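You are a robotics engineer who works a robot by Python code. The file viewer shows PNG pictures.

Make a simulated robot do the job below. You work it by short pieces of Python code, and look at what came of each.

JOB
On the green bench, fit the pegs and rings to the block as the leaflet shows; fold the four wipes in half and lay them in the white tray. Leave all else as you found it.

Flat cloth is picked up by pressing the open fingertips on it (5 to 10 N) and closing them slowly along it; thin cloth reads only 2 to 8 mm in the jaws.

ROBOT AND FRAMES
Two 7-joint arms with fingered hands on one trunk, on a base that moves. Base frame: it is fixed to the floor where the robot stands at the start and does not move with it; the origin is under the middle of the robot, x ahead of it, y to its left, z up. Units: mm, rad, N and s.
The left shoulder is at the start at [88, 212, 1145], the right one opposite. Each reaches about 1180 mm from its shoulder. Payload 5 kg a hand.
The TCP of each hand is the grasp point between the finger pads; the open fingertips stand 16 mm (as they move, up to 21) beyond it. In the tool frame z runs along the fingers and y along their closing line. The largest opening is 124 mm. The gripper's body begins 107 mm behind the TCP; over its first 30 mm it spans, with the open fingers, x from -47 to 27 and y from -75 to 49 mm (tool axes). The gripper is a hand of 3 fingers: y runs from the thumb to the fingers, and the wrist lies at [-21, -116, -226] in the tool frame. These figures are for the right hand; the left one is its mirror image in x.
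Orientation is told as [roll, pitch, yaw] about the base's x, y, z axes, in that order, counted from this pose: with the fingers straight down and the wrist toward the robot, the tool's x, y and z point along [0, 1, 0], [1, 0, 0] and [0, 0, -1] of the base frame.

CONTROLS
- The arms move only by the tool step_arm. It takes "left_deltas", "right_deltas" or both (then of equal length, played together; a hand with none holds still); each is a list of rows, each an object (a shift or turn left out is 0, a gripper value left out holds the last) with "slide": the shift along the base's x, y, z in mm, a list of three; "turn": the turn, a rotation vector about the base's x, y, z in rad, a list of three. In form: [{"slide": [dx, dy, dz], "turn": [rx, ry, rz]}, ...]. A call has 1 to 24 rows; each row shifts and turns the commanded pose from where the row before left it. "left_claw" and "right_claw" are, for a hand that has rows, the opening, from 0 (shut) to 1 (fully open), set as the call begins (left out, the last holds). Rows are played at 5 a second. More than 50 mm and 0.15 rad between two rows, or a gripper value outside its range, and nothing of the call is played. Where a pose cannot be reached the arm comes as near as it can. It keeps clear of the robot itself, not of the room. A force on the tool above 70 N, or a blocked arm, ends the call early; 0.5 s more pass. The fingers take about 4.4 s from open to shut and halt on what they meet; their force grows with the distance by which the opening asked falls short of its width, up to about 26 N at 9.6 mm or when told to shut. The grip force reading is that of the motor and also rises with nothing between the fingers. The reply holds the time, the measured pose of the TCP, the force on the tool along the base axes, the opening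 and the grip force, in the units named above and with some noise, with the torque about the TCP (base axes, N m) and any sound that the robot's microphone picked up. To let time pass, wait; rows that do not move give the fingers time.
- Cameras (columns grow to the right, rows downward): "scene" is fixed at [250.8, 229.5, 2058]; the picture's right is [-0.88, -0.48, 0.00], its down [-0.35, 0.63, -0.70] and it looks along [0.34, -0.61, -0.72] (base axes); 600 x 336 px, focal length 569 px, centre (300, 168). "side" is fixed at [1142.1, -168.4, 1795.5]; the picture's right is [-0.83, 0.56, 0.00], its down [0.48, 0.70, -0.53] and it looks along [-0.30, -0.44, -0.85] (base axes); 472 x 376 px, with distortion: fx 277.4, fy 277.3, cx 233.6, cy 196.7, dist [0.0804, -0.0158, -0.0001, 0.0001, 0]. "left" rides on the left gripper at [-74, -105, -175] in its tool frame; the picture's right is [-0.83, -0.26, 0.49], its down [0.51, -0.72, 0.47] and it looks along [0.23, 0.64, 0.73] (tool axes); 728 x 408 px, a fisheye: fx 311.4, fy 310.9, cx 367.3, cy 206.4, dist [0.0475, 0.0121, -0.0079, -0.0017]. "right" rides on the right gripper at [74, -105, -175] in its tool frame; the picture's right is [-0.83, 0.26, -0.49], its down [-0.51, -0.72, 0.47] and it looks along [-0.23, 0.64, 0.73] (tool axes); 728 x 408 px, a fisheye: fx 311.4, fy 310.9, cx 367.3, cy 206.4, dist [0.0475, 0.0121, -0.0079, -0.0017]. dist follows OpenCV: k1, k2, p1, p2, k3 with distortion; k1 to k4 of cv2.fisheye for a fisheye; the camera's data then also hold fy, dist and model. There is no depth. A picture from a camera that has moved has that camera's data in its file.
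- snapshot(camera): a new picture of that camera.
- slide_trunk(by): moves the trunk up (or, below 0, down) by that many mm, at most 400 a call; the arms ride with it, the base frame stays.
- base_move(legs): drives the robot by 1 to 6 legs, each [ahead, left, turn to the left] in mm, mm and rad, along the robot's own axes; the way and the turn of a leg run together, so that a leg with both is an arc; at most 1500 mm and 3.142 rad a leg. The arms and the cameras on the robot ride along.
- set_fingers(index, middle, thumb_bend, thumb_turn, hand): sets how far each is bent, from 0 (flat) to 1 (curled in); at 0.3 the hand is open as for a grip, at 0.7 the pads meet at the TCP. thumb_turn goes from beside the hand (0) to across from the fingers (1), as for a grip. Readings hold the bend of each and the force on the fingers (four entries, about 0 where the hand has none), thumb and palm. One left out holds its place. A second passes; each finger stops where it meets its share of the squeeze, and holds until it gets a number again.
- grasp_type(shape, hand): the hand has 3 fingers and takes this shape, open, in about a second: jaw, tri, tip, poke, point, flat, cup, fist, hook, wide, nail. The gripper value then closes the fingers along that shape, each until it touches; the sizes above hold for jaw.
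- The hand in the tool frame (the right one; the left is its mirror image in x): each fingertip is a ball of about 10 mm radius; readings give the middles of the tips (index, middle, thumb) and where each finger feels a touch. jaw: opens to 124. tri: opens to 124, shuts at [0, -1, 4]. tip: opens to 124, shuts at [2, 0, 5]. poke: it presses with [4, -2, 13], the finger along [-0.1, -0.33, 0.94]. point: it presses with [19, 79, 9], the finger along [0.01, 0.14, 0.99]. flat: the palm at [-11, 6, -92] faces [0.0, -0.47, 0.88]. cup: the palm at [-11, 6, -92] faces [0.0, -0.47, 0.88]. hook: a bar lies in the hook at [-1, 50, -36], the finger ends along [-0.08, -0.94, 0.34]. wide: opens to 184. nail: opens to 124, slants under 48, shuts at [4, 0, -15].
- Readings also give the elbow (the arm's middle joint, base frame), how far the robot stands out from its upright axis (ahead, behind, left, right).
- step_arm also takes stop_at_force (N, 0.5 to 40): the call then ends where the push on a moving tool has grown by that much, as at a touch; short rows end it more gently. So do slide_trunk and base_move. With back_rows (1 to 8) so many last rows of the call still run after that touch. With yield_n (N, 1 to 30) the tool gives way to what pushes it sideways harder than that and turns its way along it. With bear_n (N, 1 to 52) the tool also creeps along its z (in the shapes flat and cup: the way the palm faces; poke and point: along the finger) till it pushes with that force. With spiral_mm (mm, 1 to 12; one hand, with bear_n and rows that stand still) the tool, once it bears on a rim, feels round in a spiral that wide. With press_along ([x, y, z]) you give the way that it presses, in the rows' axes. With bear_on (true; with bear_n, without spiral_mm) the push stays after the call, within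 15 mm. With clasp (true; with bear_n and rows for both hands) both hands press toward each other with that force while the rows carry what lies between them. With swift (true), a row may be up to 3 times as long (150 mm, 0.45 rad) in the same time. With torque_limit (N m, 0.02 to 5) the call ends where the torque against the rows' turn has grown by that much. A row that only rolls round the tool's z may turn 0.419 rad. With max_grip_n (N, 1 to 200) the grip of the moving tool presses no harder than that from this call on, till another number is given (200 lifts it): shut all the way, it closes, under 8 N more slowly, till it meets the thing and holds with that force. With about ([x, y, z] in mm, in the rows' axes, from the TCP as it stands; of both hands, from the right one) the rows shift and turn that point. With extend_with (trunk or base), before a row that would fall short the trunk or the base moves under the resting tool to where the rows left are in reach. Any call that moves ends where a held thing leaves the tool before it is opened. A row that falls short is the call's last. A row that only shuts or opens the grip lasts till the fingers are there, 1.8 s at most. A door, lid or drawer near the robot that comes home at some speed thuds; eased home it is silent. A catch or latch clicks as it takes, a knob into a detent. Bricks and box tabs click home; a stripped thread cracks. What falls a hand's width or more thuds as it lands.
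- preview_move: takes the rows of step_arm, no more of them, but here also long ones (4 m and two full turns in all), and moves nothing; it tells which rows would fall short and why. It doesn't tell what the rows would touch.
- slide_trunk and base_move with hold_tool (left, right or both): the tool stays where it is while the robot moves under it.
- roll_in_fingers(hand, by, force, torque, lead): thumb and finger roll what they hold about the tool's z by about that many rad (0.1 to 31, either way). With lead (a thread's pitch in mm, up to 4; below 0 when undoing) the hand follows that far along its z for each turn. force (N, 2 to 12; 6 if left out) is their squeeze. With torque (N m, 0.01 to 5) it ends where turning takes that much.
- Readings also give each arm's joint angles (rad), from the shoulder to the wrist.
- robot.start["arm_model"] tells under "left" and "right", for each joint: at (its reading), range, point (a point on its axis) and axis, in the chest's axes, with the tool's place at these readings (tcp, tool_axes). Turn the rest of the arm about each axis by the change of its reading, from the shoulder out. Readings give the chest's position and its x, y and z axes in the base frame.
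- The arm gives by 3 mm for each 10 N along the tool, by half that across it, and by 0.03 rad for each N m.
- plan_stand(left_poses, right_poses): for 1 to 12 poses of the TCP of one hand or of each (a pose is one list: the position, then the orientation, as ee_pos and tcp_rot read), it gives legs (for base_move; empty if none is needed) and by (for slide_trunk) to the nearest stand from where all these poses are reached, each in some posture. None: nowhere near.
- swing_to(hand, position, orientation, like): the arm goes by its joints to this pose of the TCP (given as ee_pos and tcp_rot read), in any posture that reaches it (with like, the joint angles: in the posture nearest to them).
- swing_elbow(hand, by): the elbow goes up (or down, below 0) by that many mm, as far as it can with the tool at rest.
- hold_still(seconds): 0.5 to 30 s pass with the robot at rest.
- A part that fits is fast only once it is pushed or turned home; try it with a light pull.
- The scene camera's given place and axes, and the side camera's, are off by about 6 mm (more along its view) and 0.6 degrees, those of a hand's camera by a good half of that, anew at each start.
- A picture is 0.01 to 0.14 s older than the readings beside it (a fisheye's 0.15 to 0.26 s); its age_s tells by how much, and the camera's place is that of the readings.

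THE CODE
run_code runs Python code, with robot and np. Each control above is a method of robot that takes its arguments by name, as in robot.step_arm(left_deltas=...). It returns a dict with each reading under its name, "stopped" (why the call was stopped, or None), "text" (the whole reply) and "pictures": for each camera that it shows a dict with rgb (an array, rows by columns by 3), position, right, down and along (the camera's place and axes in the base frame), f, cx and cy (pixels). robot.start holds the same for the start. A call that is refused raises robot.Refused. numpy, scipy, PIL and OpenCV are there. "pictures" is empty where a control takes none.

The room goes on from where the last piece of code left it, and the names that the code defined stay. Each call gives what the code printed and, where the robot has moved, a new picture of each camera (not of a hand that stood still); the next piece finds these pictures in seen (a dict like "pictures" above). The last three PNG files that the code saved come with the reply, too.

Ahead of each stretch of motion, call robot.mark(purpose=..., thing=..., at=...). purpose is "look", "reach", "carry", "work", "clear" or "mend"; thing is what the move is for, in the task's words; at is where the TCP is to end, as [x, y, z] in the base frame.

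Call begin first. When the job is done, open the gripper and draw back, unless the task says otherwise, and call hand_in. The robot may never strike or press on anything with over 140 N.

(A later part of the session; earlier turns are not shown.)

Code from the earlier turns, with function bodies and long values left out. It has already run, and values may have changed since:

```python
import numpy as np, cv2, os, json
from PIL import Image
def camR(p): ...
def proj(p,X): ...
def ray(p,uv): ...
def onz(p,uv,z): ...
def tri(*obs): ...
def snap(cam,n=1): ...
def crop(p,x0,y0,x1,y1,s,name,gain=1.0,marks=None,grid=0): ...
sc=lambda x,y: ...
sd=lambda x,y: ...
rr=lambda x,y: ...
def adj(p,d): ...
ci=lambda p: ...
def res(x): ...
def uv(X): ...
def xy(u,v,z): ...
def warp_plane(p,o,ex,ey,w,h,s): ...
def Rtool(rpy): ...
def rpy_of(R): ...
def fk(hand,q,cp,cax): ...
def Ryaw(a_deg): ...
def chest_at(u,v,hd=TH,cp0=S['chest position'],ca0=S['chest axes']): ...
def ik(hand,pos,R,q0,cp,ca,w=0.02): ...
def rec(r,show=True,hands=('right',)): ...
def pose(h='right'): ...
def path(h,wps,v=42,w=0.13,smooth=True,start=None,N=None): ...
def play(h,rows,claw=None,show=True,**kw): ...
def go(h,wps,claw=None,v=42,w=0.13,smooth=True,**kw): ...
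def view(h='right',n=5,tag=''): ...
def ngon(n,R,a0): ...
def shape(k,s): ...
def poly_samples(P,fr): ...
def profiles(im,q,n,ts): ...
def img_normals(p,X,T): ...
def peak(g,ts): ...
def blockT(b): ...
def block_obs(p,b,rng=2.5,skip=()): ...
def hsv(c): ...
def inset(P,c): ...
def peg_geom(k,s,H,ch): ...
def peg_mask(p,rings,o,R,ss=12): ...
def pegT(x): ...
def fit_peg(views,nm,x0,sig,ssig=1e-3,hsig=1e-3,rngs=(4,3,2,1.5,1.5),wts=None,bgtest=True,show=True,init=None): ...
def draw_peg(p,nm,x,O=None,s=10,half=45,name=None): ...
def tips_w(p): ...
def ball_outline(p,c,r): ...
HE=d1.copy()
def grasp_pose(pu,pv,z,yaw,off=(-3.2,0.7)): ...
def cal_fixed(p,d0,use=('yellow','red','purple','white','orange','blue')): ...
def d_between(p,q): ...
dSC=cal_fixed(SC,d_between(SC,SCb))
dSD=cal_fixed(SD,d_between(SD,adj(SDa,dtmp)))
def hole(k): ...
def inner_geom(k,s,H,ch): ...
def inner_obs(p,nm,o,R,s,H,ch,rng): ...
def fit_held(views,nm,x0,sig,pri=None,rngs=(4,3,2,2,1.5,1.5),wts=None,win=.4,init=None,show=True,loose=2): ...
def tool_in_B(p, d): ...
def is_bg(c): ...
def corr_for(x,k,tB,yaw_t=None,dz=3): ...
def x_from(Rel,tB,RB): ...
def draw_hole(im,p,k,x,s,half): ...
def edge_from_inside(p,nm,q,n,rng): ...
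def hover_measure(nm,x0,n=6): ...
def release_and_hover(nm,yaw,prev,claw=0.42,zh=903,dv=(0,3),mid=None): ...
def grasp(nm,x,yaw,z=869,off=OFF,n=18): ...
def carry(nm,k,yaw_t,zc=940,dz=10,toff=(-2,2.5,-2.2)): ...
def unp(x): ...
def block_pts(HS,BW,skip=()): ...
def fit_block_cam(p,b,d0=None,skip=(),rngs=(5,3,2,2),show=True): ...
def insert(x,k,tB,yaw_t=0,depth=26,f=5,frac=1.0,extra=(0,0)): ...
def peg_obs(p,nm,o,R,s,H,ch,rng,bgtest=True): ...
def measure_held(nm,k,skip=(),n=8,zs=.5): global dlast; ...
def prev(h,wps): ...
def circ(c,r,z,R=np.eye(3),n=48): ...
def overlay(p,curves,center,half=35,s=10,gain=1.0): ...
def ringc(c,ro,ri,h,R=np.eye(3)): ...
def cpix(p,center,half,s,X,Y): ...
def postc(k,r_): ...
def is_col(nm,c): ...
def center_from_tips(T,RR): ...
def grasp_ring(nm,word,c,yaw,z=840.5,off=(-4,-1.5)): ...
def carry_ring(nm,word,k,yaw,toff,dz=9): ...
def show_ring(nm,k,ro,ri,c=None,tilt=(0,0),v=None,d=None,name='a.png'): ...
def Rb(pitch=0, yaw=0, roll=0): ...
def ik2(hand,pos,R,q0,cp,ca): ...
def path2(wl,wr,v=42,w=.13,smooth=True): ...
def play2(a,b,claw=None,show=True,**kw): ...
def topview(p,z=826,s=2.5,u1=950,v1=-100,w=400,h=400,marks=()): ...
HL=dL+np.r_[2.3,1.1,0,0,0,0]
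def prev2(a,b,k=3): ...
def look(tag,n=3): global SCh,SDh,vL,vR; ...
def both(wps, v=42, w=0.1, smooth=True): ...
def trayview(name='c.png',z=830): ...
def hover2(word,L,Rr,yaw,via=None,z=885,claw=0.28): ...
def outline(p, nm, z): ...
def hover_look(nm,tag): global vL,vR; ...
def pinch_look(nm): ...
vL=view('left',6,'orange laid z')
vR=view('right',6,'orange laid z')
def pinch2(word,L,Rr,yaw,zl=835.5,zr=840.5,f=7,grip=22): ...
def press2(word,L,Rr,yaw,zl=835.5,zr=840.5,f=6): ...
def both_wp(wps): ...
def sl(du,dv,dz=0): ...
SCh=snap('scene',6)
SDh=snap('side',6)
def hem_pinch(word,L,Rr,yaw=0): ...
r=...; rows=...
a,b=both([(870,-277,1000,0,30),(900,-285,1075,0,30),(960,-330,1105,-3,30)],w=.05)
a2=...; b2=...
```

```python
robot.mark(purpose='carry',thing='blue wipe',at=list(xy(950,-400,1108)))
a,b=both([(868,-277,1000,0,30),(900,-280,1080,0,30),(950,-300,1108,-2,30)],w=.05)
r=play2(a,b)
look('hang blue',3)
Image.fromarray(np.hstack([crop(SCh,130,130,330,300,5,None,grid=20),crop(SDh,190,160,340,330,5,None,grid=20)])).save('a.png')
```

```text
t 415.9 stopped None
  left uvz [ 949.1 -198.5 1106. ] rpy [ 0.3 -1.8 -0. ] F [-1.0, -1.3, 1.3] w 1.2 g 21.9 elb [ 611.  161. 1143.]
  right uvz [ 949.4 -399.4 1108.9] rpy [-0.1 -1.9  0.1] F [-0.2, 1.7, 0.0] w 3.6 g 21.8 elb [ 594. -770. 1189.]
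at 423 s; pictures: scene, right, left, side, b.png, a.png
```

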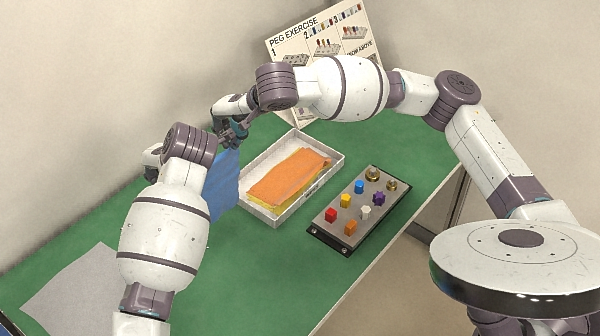

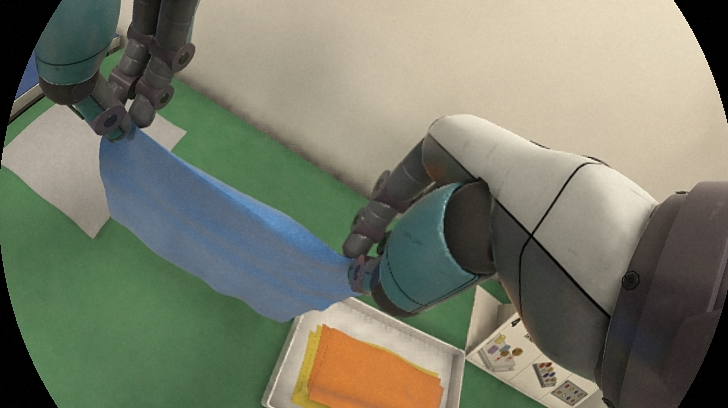

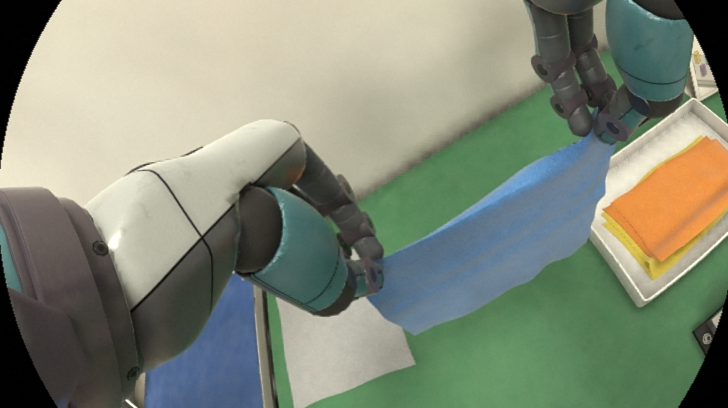

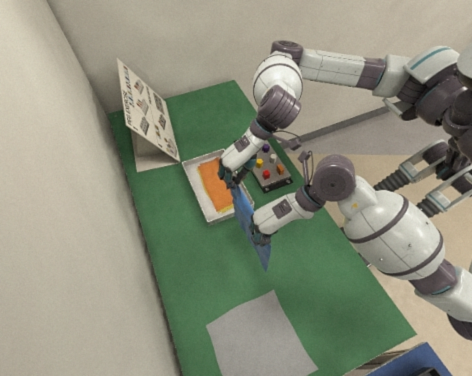

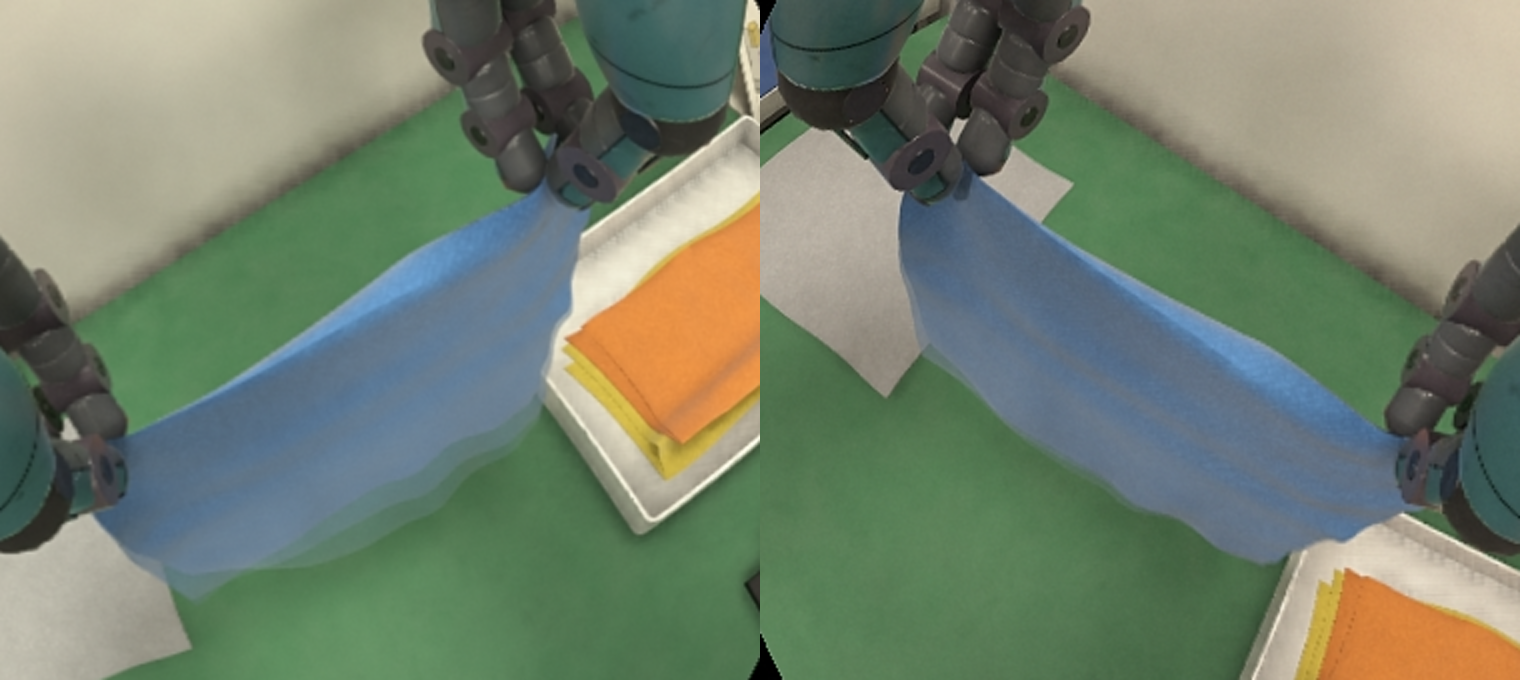

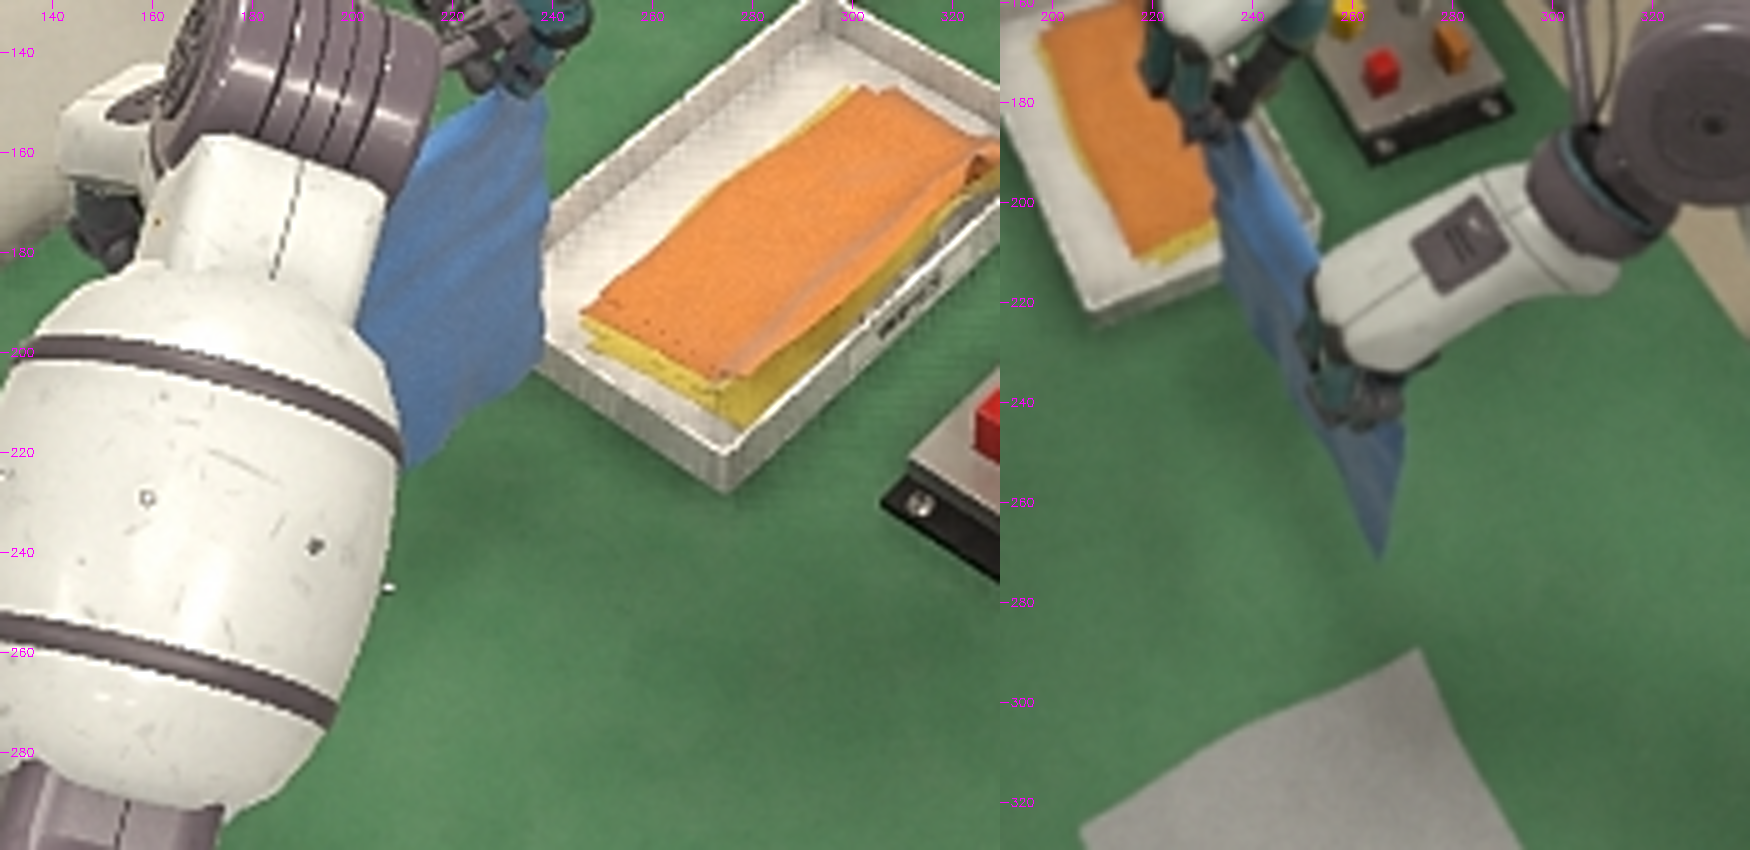

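```python
look('hang blue2',1)
Image.fromarray(np.hstack([crop(vL,340,90,660,370,3,None,grid=20),crop(vR,70,90,390,370,3,None,grid=20)])).save('b.png')
Image.fromarray(np.hstack([crop(SCh,180,130,280,240,8,None,grid=10),crop(SDh,210,170,300,280,8,None,grid=10)])).save('a.png')
```

```text
at 423 s; pictures: b.png, a.png
```

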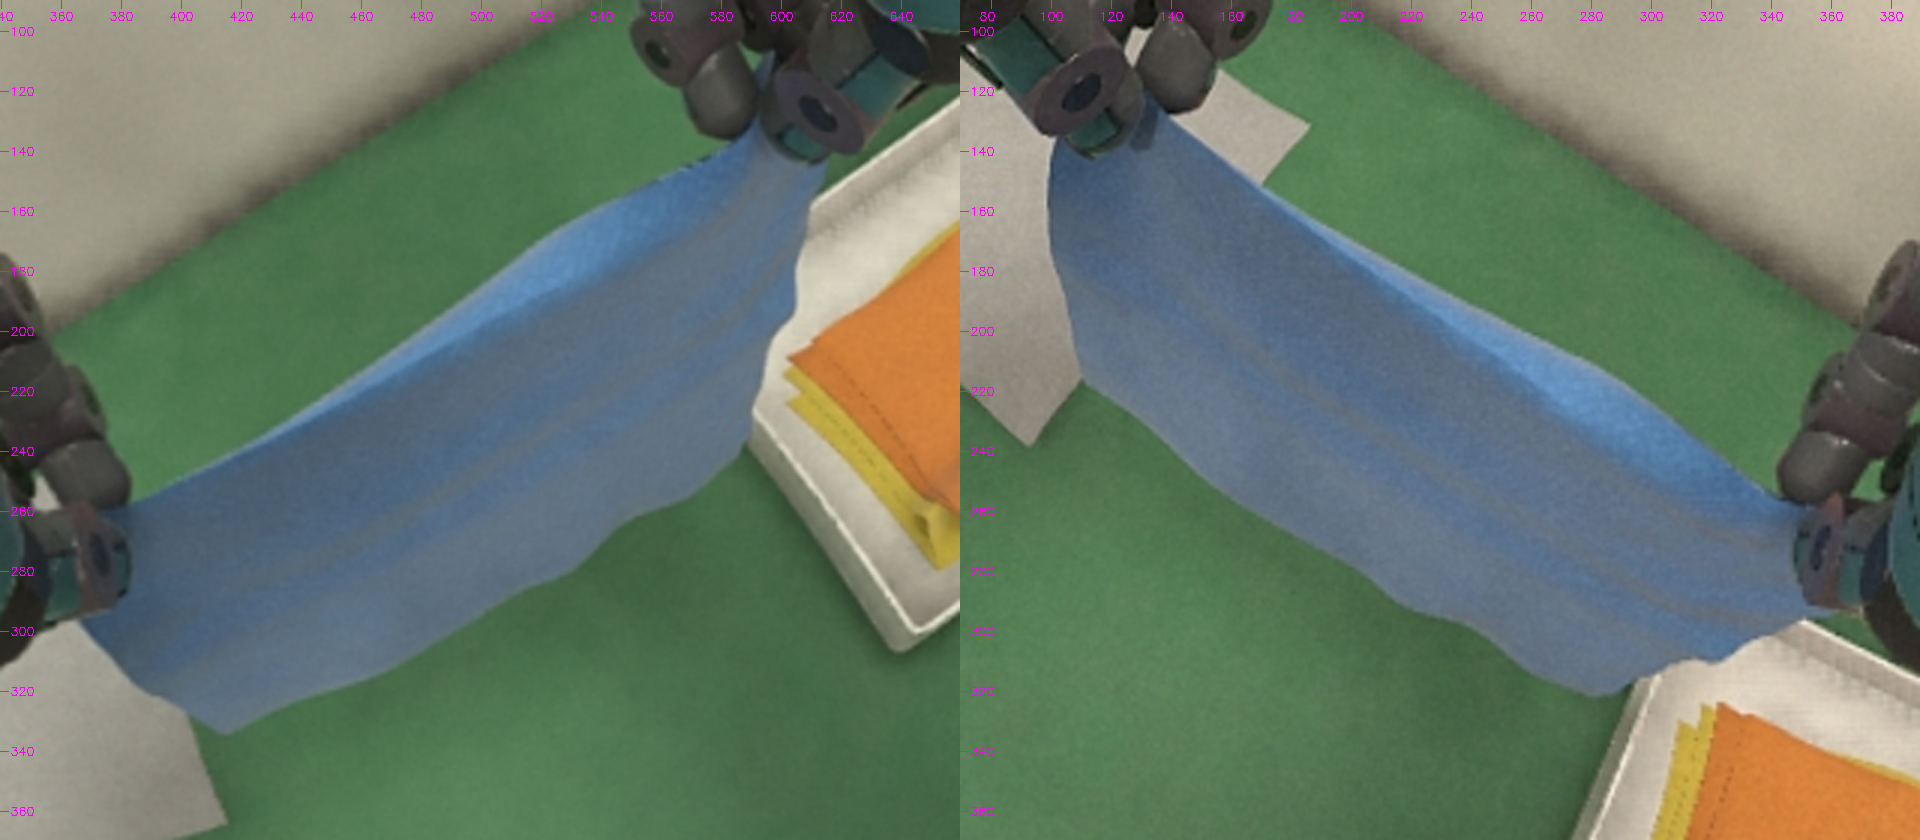

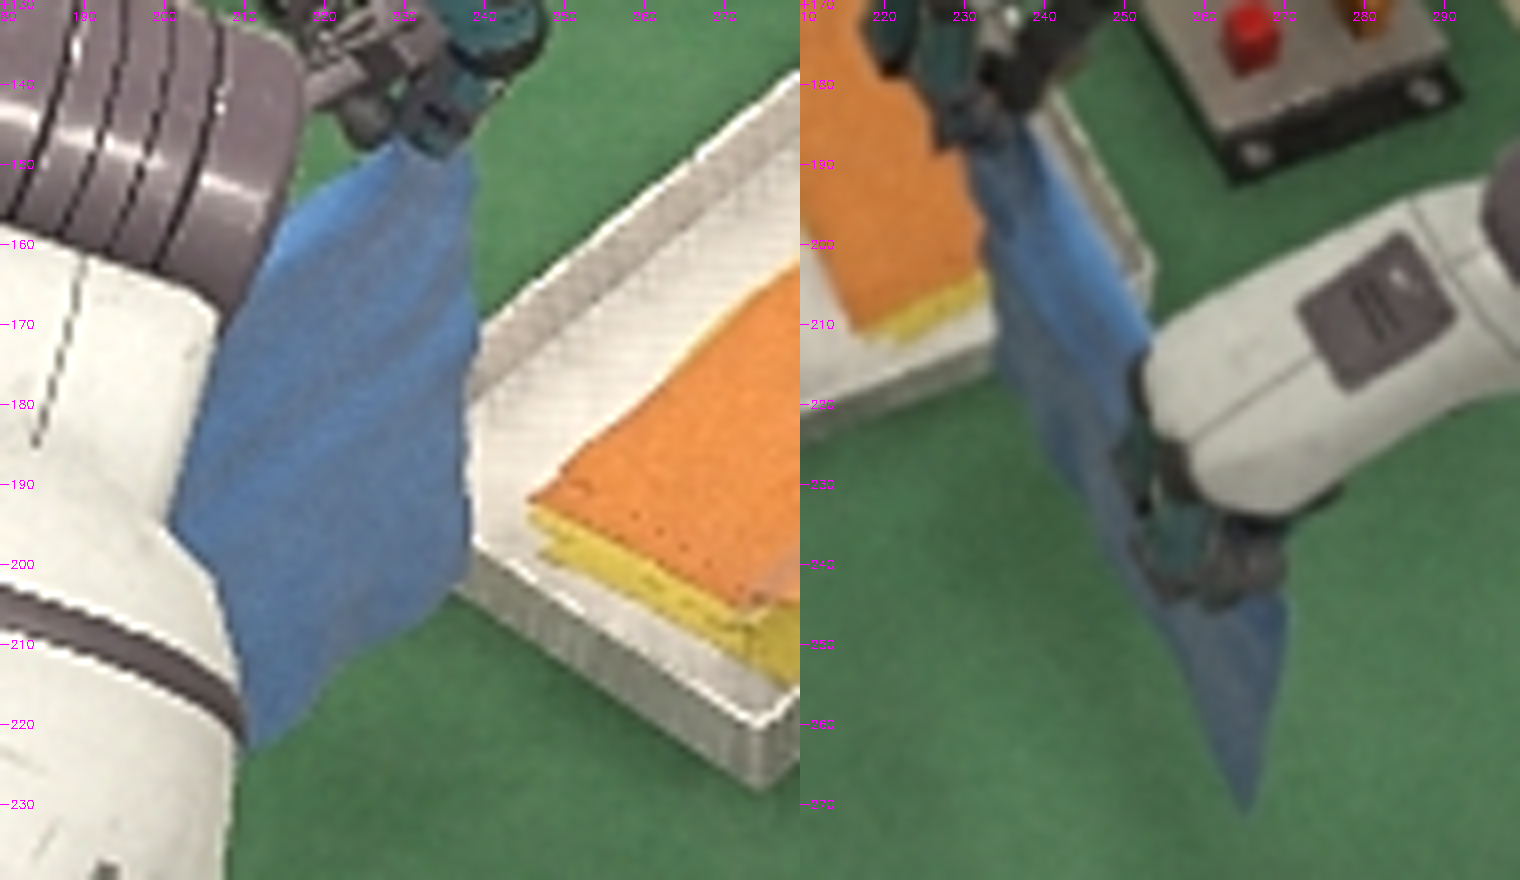

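```python
aL,aR,aC,aD=adj(vL,HL),adj(vR,HE),adj(SCh,dSC),adj(SDh,dSD)
X,e=tri((aL,(414.5,334)),(aR,(110,215)),(aD,(265,271.5))); print('bottom-left',uv(X).round(1),e)
X,e=tri((aL,(414.5,334)),(aR,(110,215))); print('bottom-left',uv(X).round(1),e)
X,e=tri((aL,(586,241)),(aR,(281,321.5)),(aC,(237.5,201.5))); print('bottom-right',uv(X).round(1),e)
X,e=tri((aL,(586,241)),(aR,(281,321.5))); print('bottom-right',uv(X).round(1),e)
```

```text
bottom-left [ 955.2 -155.3  911.3] [2.6, 2.2, 2.1]
bottom-left [ 949.1 -161.5  928. ] [1.7, 1.7]
bottom-right [ 959.  -397.2  890.8] [1.7, 3.1, 4.7]
bottom-right [ 961.  -401.7  878.8] [0.3, 0.3]
at 423 s; pictures: none, as the robot has not moved
```

```python
robot.mark(purpose='carry',thing='blue wipe',at=list(xy(1085,-680,1066)))
a,b=both([(965,-325,1108,-2,16,-8),(1035,-440,1100,-5,32,-32),(1082,-550,1086,-8,30,-32),(1086,-578,1066,-8,16,-32),(1086,-580,1050,-8,9,-32)],w=.05)
prev2(a,b)
r=play2(a,b)
```

```text
17 every row is in reach
left fingertips at the last pose, as now bent (base frame): [[984.0, -690.0, 1031.0], [982.0, -666.0, 1029.0], [969.0, -680.0, 1030.0]]
right fingertips at the last pose, as now bent (base frame): [[953.0, -869.0, 1065.0], [939.0, -891.0, 1067.0], [935.0, -875.0, 1067.0]]
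t 426.9 stopped None
  left uvz [1086.6 -481.9 1032.6] rpy [-0.3 -8.3  0.1] F [-1.1, -2.1, 1.9] w 1.2 g 21.8 elb [ 676. -117. 1141.]
  right uvz [1086.1 -680.5 1068. ] rpy [ 0.1 -8.  -0. ] F [0.4, 2.1, -0.3] w 3.6 g 22.0 elb [ 539. -841. 1148.]
at 427 s; pictures: scene, right, left, side
```

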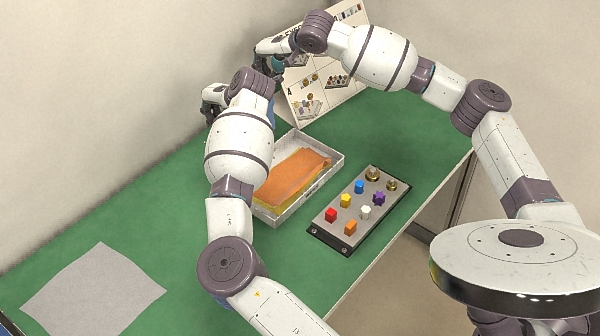

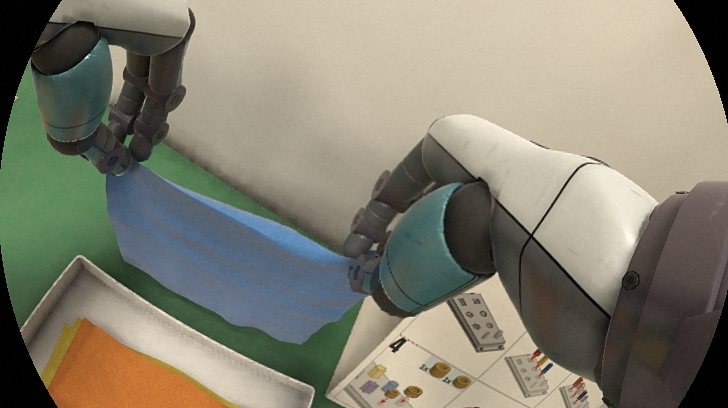

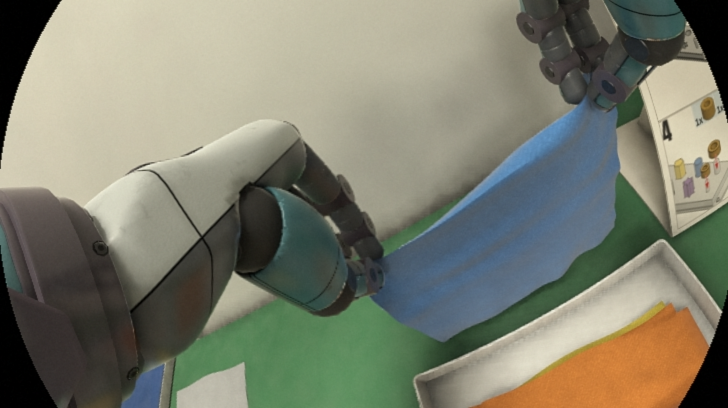

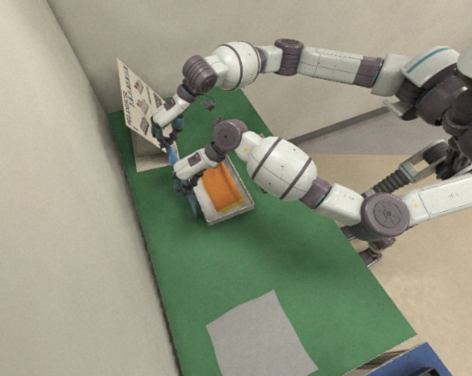

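```python
look('hang blue3',1)
Image.fromarray(np.hstack([crop(vL,340,90,660,370,3,None,grid=20),crop(vR,70,90,390,370,3,None,grid=20)])).save('b.png')
Image.fromarray(np.hstack([crop(SCh,200,70,350,230,6,None,grid=10),crop(SDh,140,110,260,230,8,None,grid=10)])).save('a.png')
```

```text
at 432 s; pictures: b.png, a.png
```

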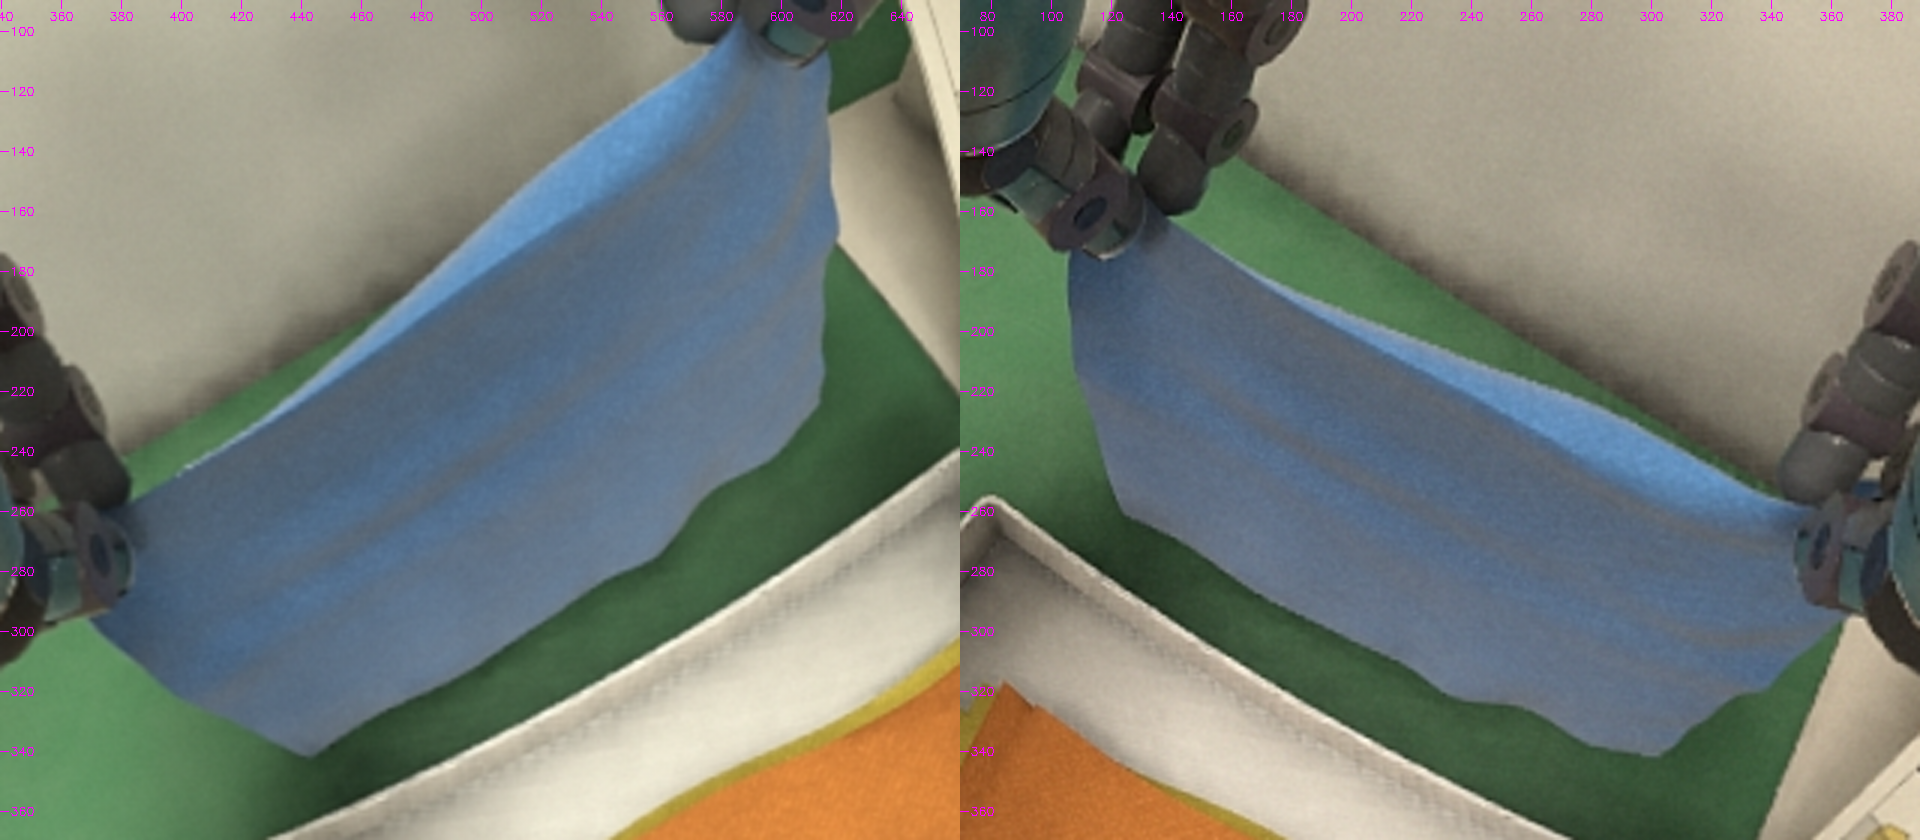

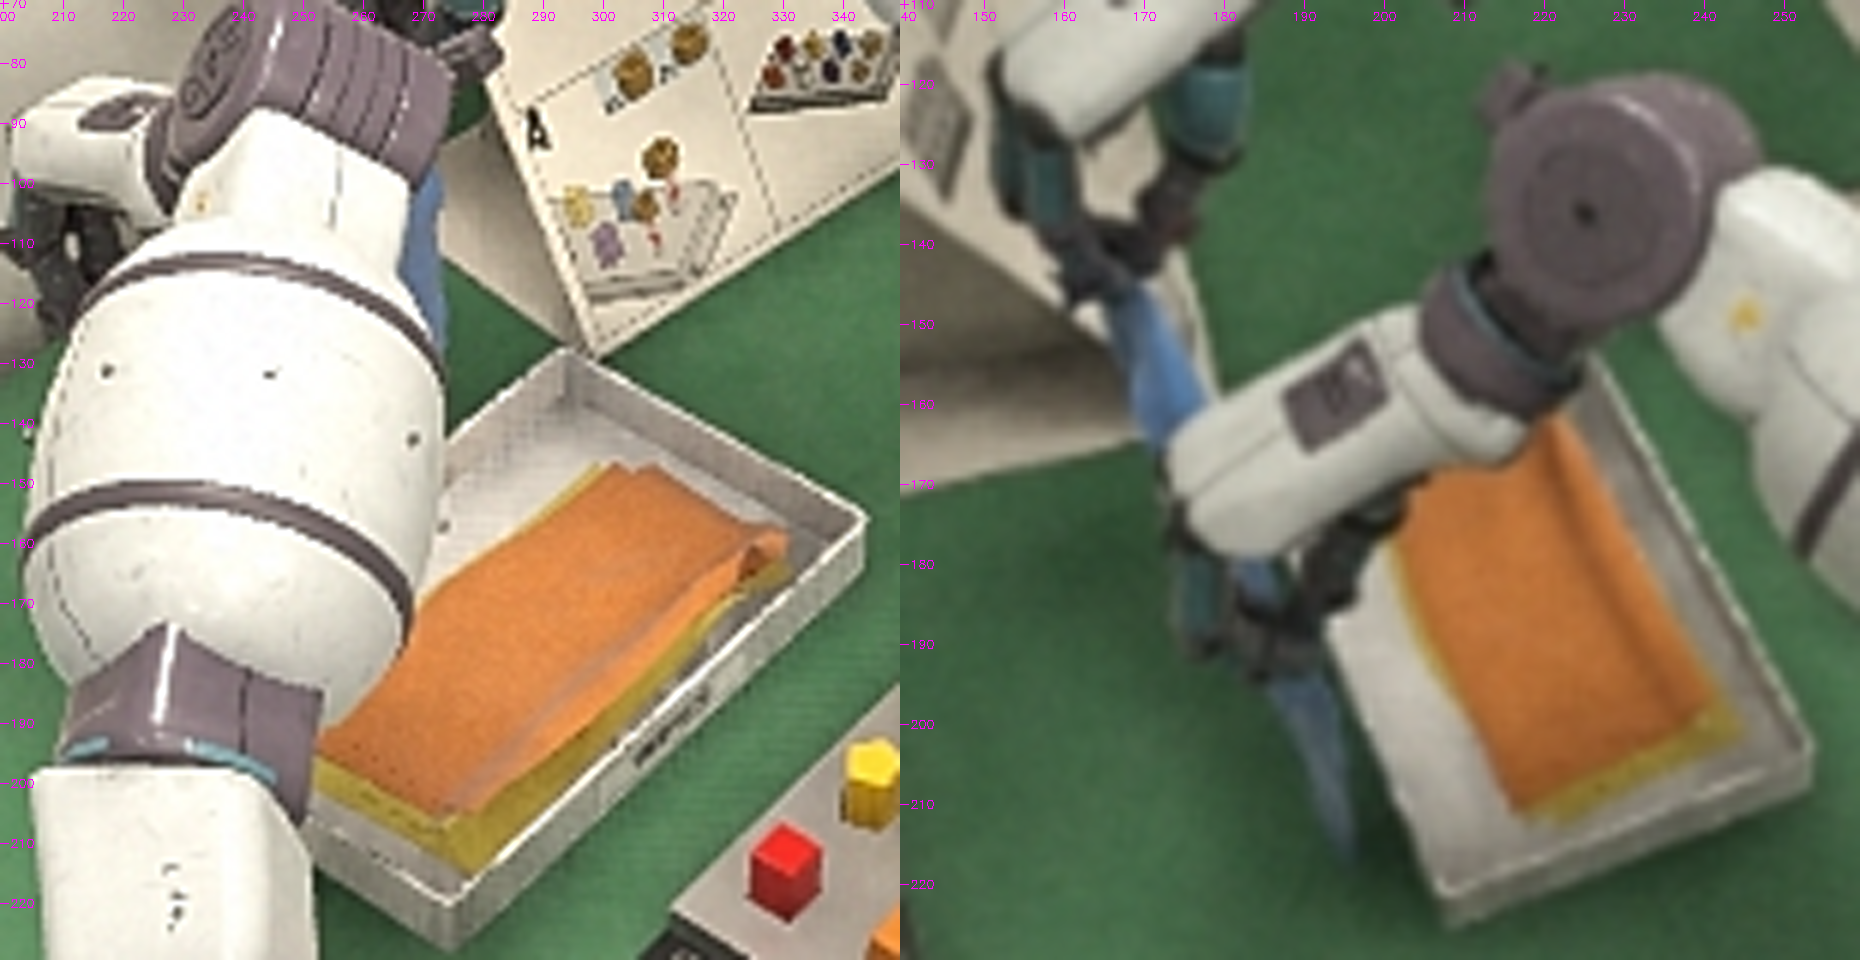

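```python
aL,aR,aC,aD=adj(vL,HL),adj(vR,HE),adj(SCh,dSC),adj(SDh,dSD)
X,e=tri((aL,(443,341.5)),(aR,(124,260.5)),(aD,(195.5,217))); print('bottom-left',uv(X).round(1),e)
X,e=tri((aL,(443,341.5)),(aR,(124,260.5))); print('bottom-left',uv(X).round(1),e)
X,e=tri((aL,(612.5,224)),(aR,(303,341.5))); print('bottom-right',uv(X).round(1),e)
X,e=tri((aL,(598,241)),(aR,(280,338))); print('hem',uv(X).round(1),e)
X,e=tri((aL,(558,275)),(aR,(233,321))); print('hem',uv(X).round(1),e)
# tray corner for reference
print(uv(onz(aR,(79.5,255),857)).round(1), uv(onz(aL,(415,379),857)).round(1), uv(onz(aL,(663,240),857)).round(1), uv(onz(aR,(314,389),857)).round(1))
X,e=tri((aL,(415,379)),(aR,(79.5,255))); print('tray far-left',uv(X).round(1),e)
X,e=tri((aL,(663,240)),(aR,(314,389))); print('tray far-right',uv(X).round(1),e)
```

```text
bottom-left [1088.1 -472.6  840.8] [2.4, 1.0, 3.1]
bottom-left [1087.4 -471.4  838.7] [1.0, 1.0]
bottom-right [1113.  -720.3  830.8] [0.4, 0.4]
hem [1100.2 -687.3  841.7] [0.7, 0.7]
hem [1093.5 -625.5  837.2] [0.0, 0.0]
[[1056.2 -429.4  857. ]] [[1051.4 -432.   857. ]] [[1051.5 -741.9  857. ]] [[1051.  -744.7  857. ]]
tray far-left [1052.2 -433.3  862.9] [2.5, 2.5]
tray far-right [1054.8 -749.5  843.5] [0.6, 0.6]
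at 432 s; pictures: none, as the robot has not moved
```

```python
LM=213
robot.mark(purpose='work',thing='blue wipe',at=list(xy(975,-674,997)))
a,b=both([(1053,-576,836+LM,-7,14,-35),(1018,-574,822+LM,-5,14,-36),(995,-574,792+LM,-4,14,-36),(975,-574,765+LM,-3,12,-36)],w=.05)
r=play2(a,b)
look('lay blue1',1)
Image.fromarray(np.hstack([crop(vL,340,90,700,408,2.6,None,grid=20),crop(vR,30,90,390,408,2.6,None,grid=20)])).save('b.png')
Image.fromarray(np.hstack([crop(SCh,200,70,350,230,6,None,grid=10),crop(SDh,160,120,280,240,8,None,grid=10)])).save('a.png')
```

```text
t 435.5 stopped None
  left uvz [ 975.2 -474.6  957.9] rpy [-0.1 -3.  -0. ] F [-1.0, -2.7, 2.1] w 1.2 g 22.2 elb [ 672.  -56. 1087.]
  right uvz [ 975.5 -671.8  997.3] rpy [-0.1 -2.8 -0.3] F [0.2, 2.4, -0.5] w 3.6 g 22.0 elb [ 467. -899. 1125.]
at 436 s; pictures: scene, right, left, side, b.png, a.png
```

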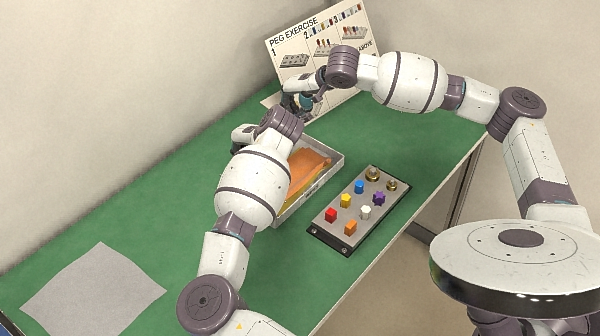

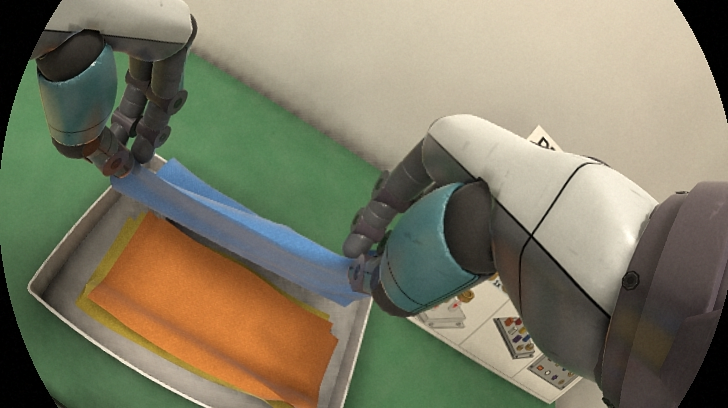

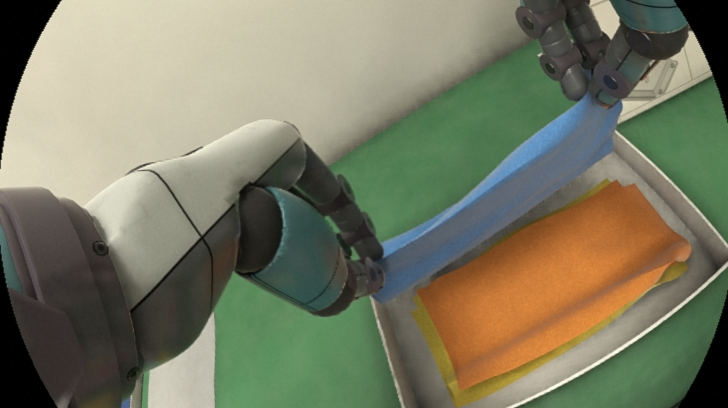

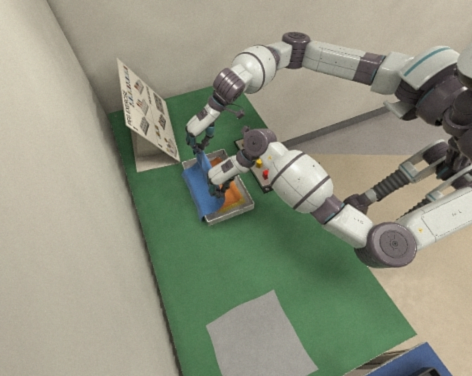

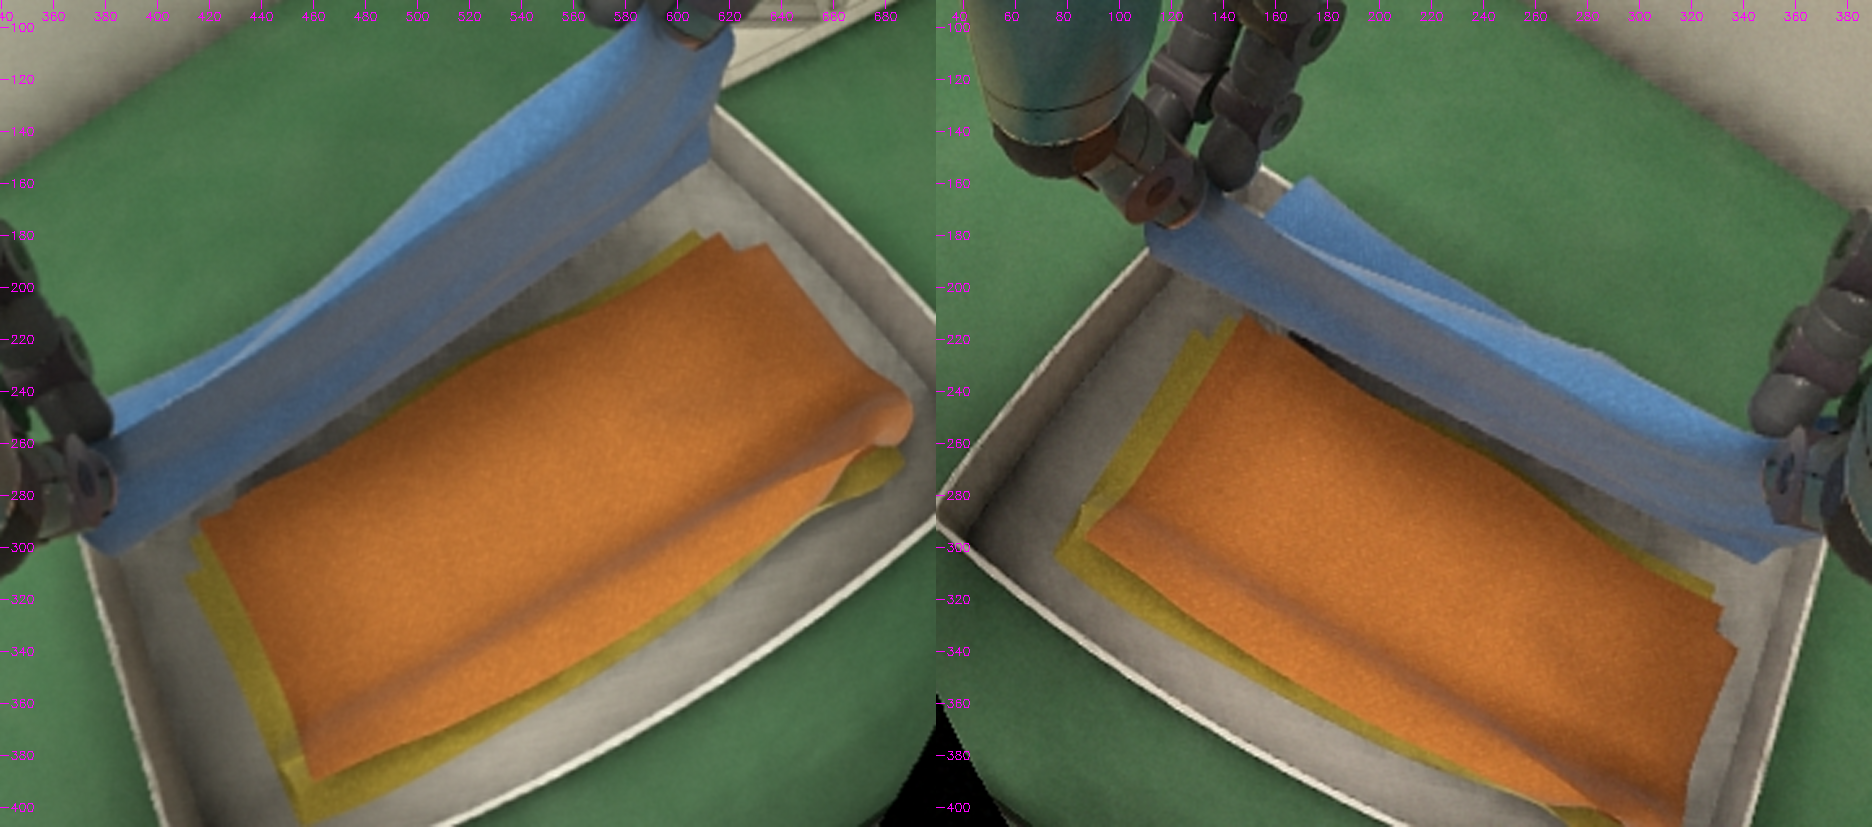

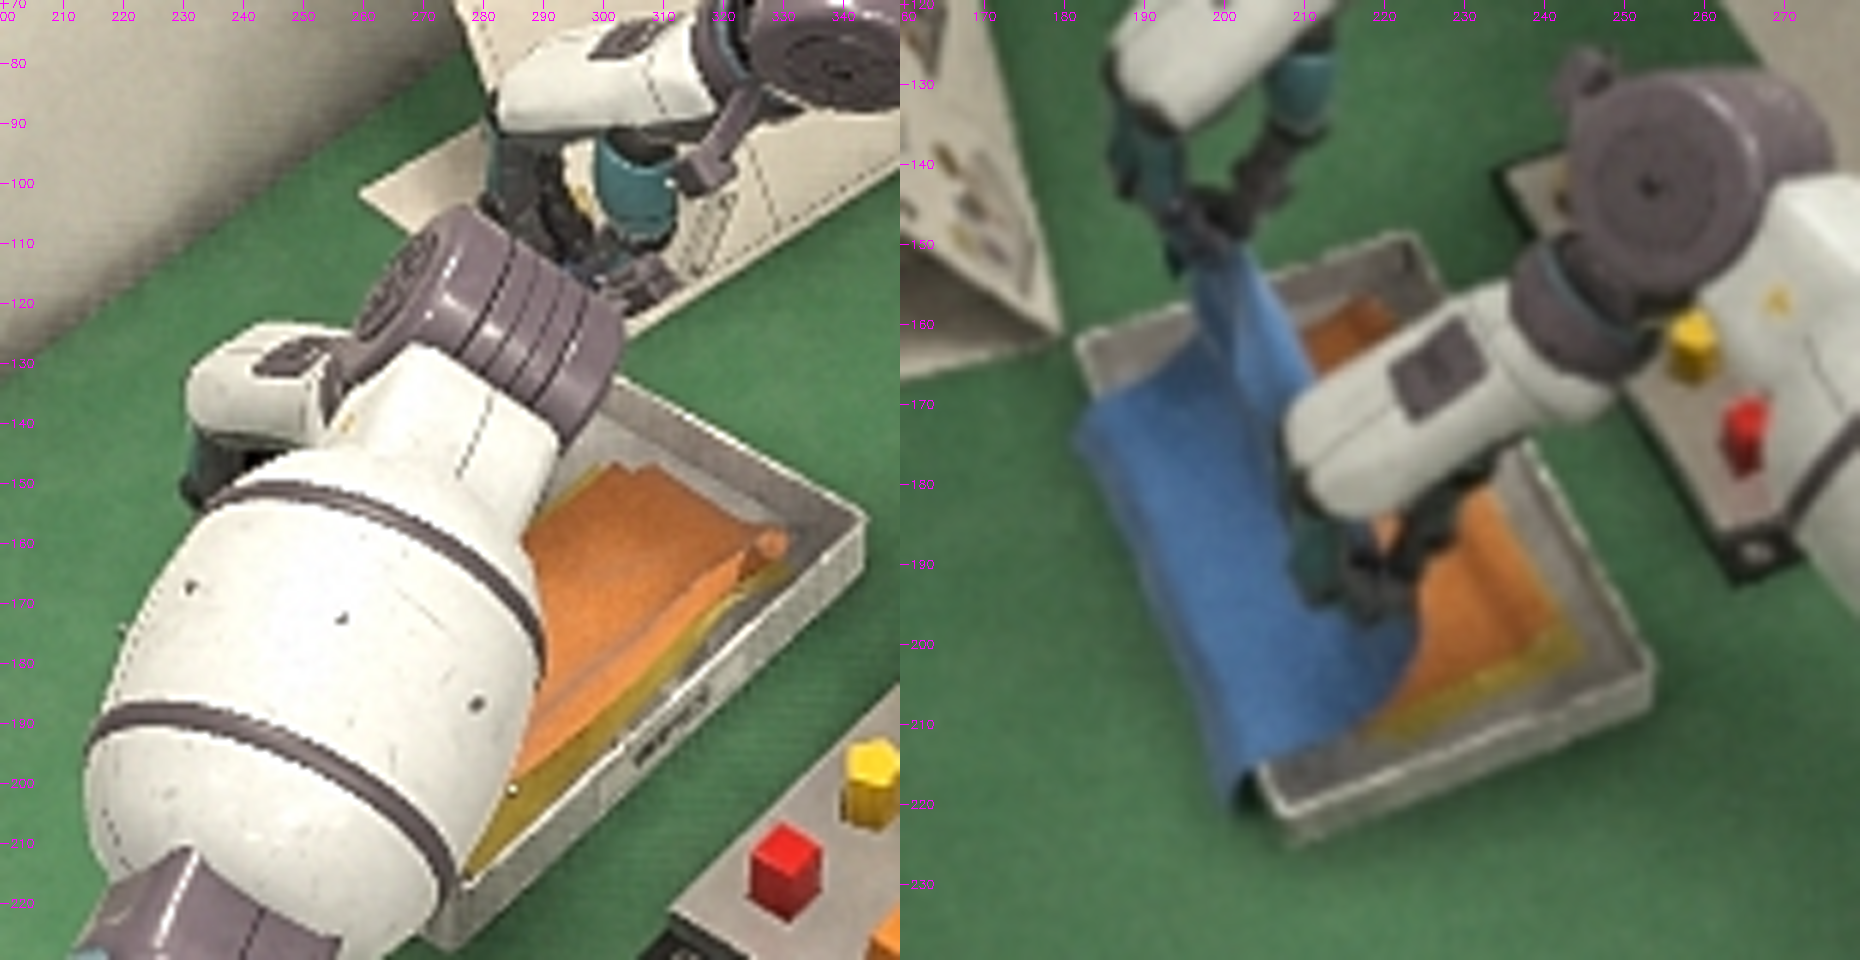

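```python
robot.mark(purpose='work',thing='blue wipe',at=list(xy(928,-674,977)))
a,b=both([(950,-574,753+LM,-2,10,-36),(928,-574,745+LM,-1,8,-36)],w=.05)
r=play2(a,b)
def look2(tag):
    look(tag,1)
    Image.fromarray(np.hstack([crop(vL,340,50,700,368,2.6,None,grid=20),crop(vR,30,50,390,368,2.6,None,grid=20)])).save('b.png')
    Image.fromarray(np.hstack([crop(SCh,220,90,360,235,6,None,grid=10),crop(SDh,165,125,275,235,8,None,grid=10)])).save('a.png')
look2('lay blue2')
```

```text
t 437.4 stopped None
  left uvz [ 928.  -475.4  939.4] rpy [ 0.  -1.2 -0.1] F [-1.0, -2.9, 2.2] w 1.2 g 22.1 elb [ 669.  -44. 1068.]
  right uvz [ 928.1 -672.7  976.7] rpy [ 0.2 -1.4  0.2] F [0.4, 3.0, -0.4] w 3.6 g 22.2 elb [ 433. -921. 1123.]
Traceback (most recent call last):
  File "code139", line 8, in <module>
    look2('lay blue2')
    ~~~~~^^^^^^^^^^^^^
  File "code139", line 7, in look2
    Image.fromarray(np.hstack([crop(SCh,220,90,360,235,6,None,grid=10),crop(SDh,165,125,275,235,8,None,grid=10)])).save('a.png')
                    ~~~~~~~~~^^^^^^^^^^^^^^^^^^^^^^^^^^^^^^^^^^^^^^^^^^^^^^^^^^^^^^^^^^^^^^^^^^^^^^^^^^^^^^^^^^^^
ValueError: all the input array dimensions except for the concatenation axis must match exactly, but along dimension 0, the array at index 0 has size 870 and the array at index 1 has size 880
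at 438 s; pictures: scene, right, left, side, a.png, b.png
```

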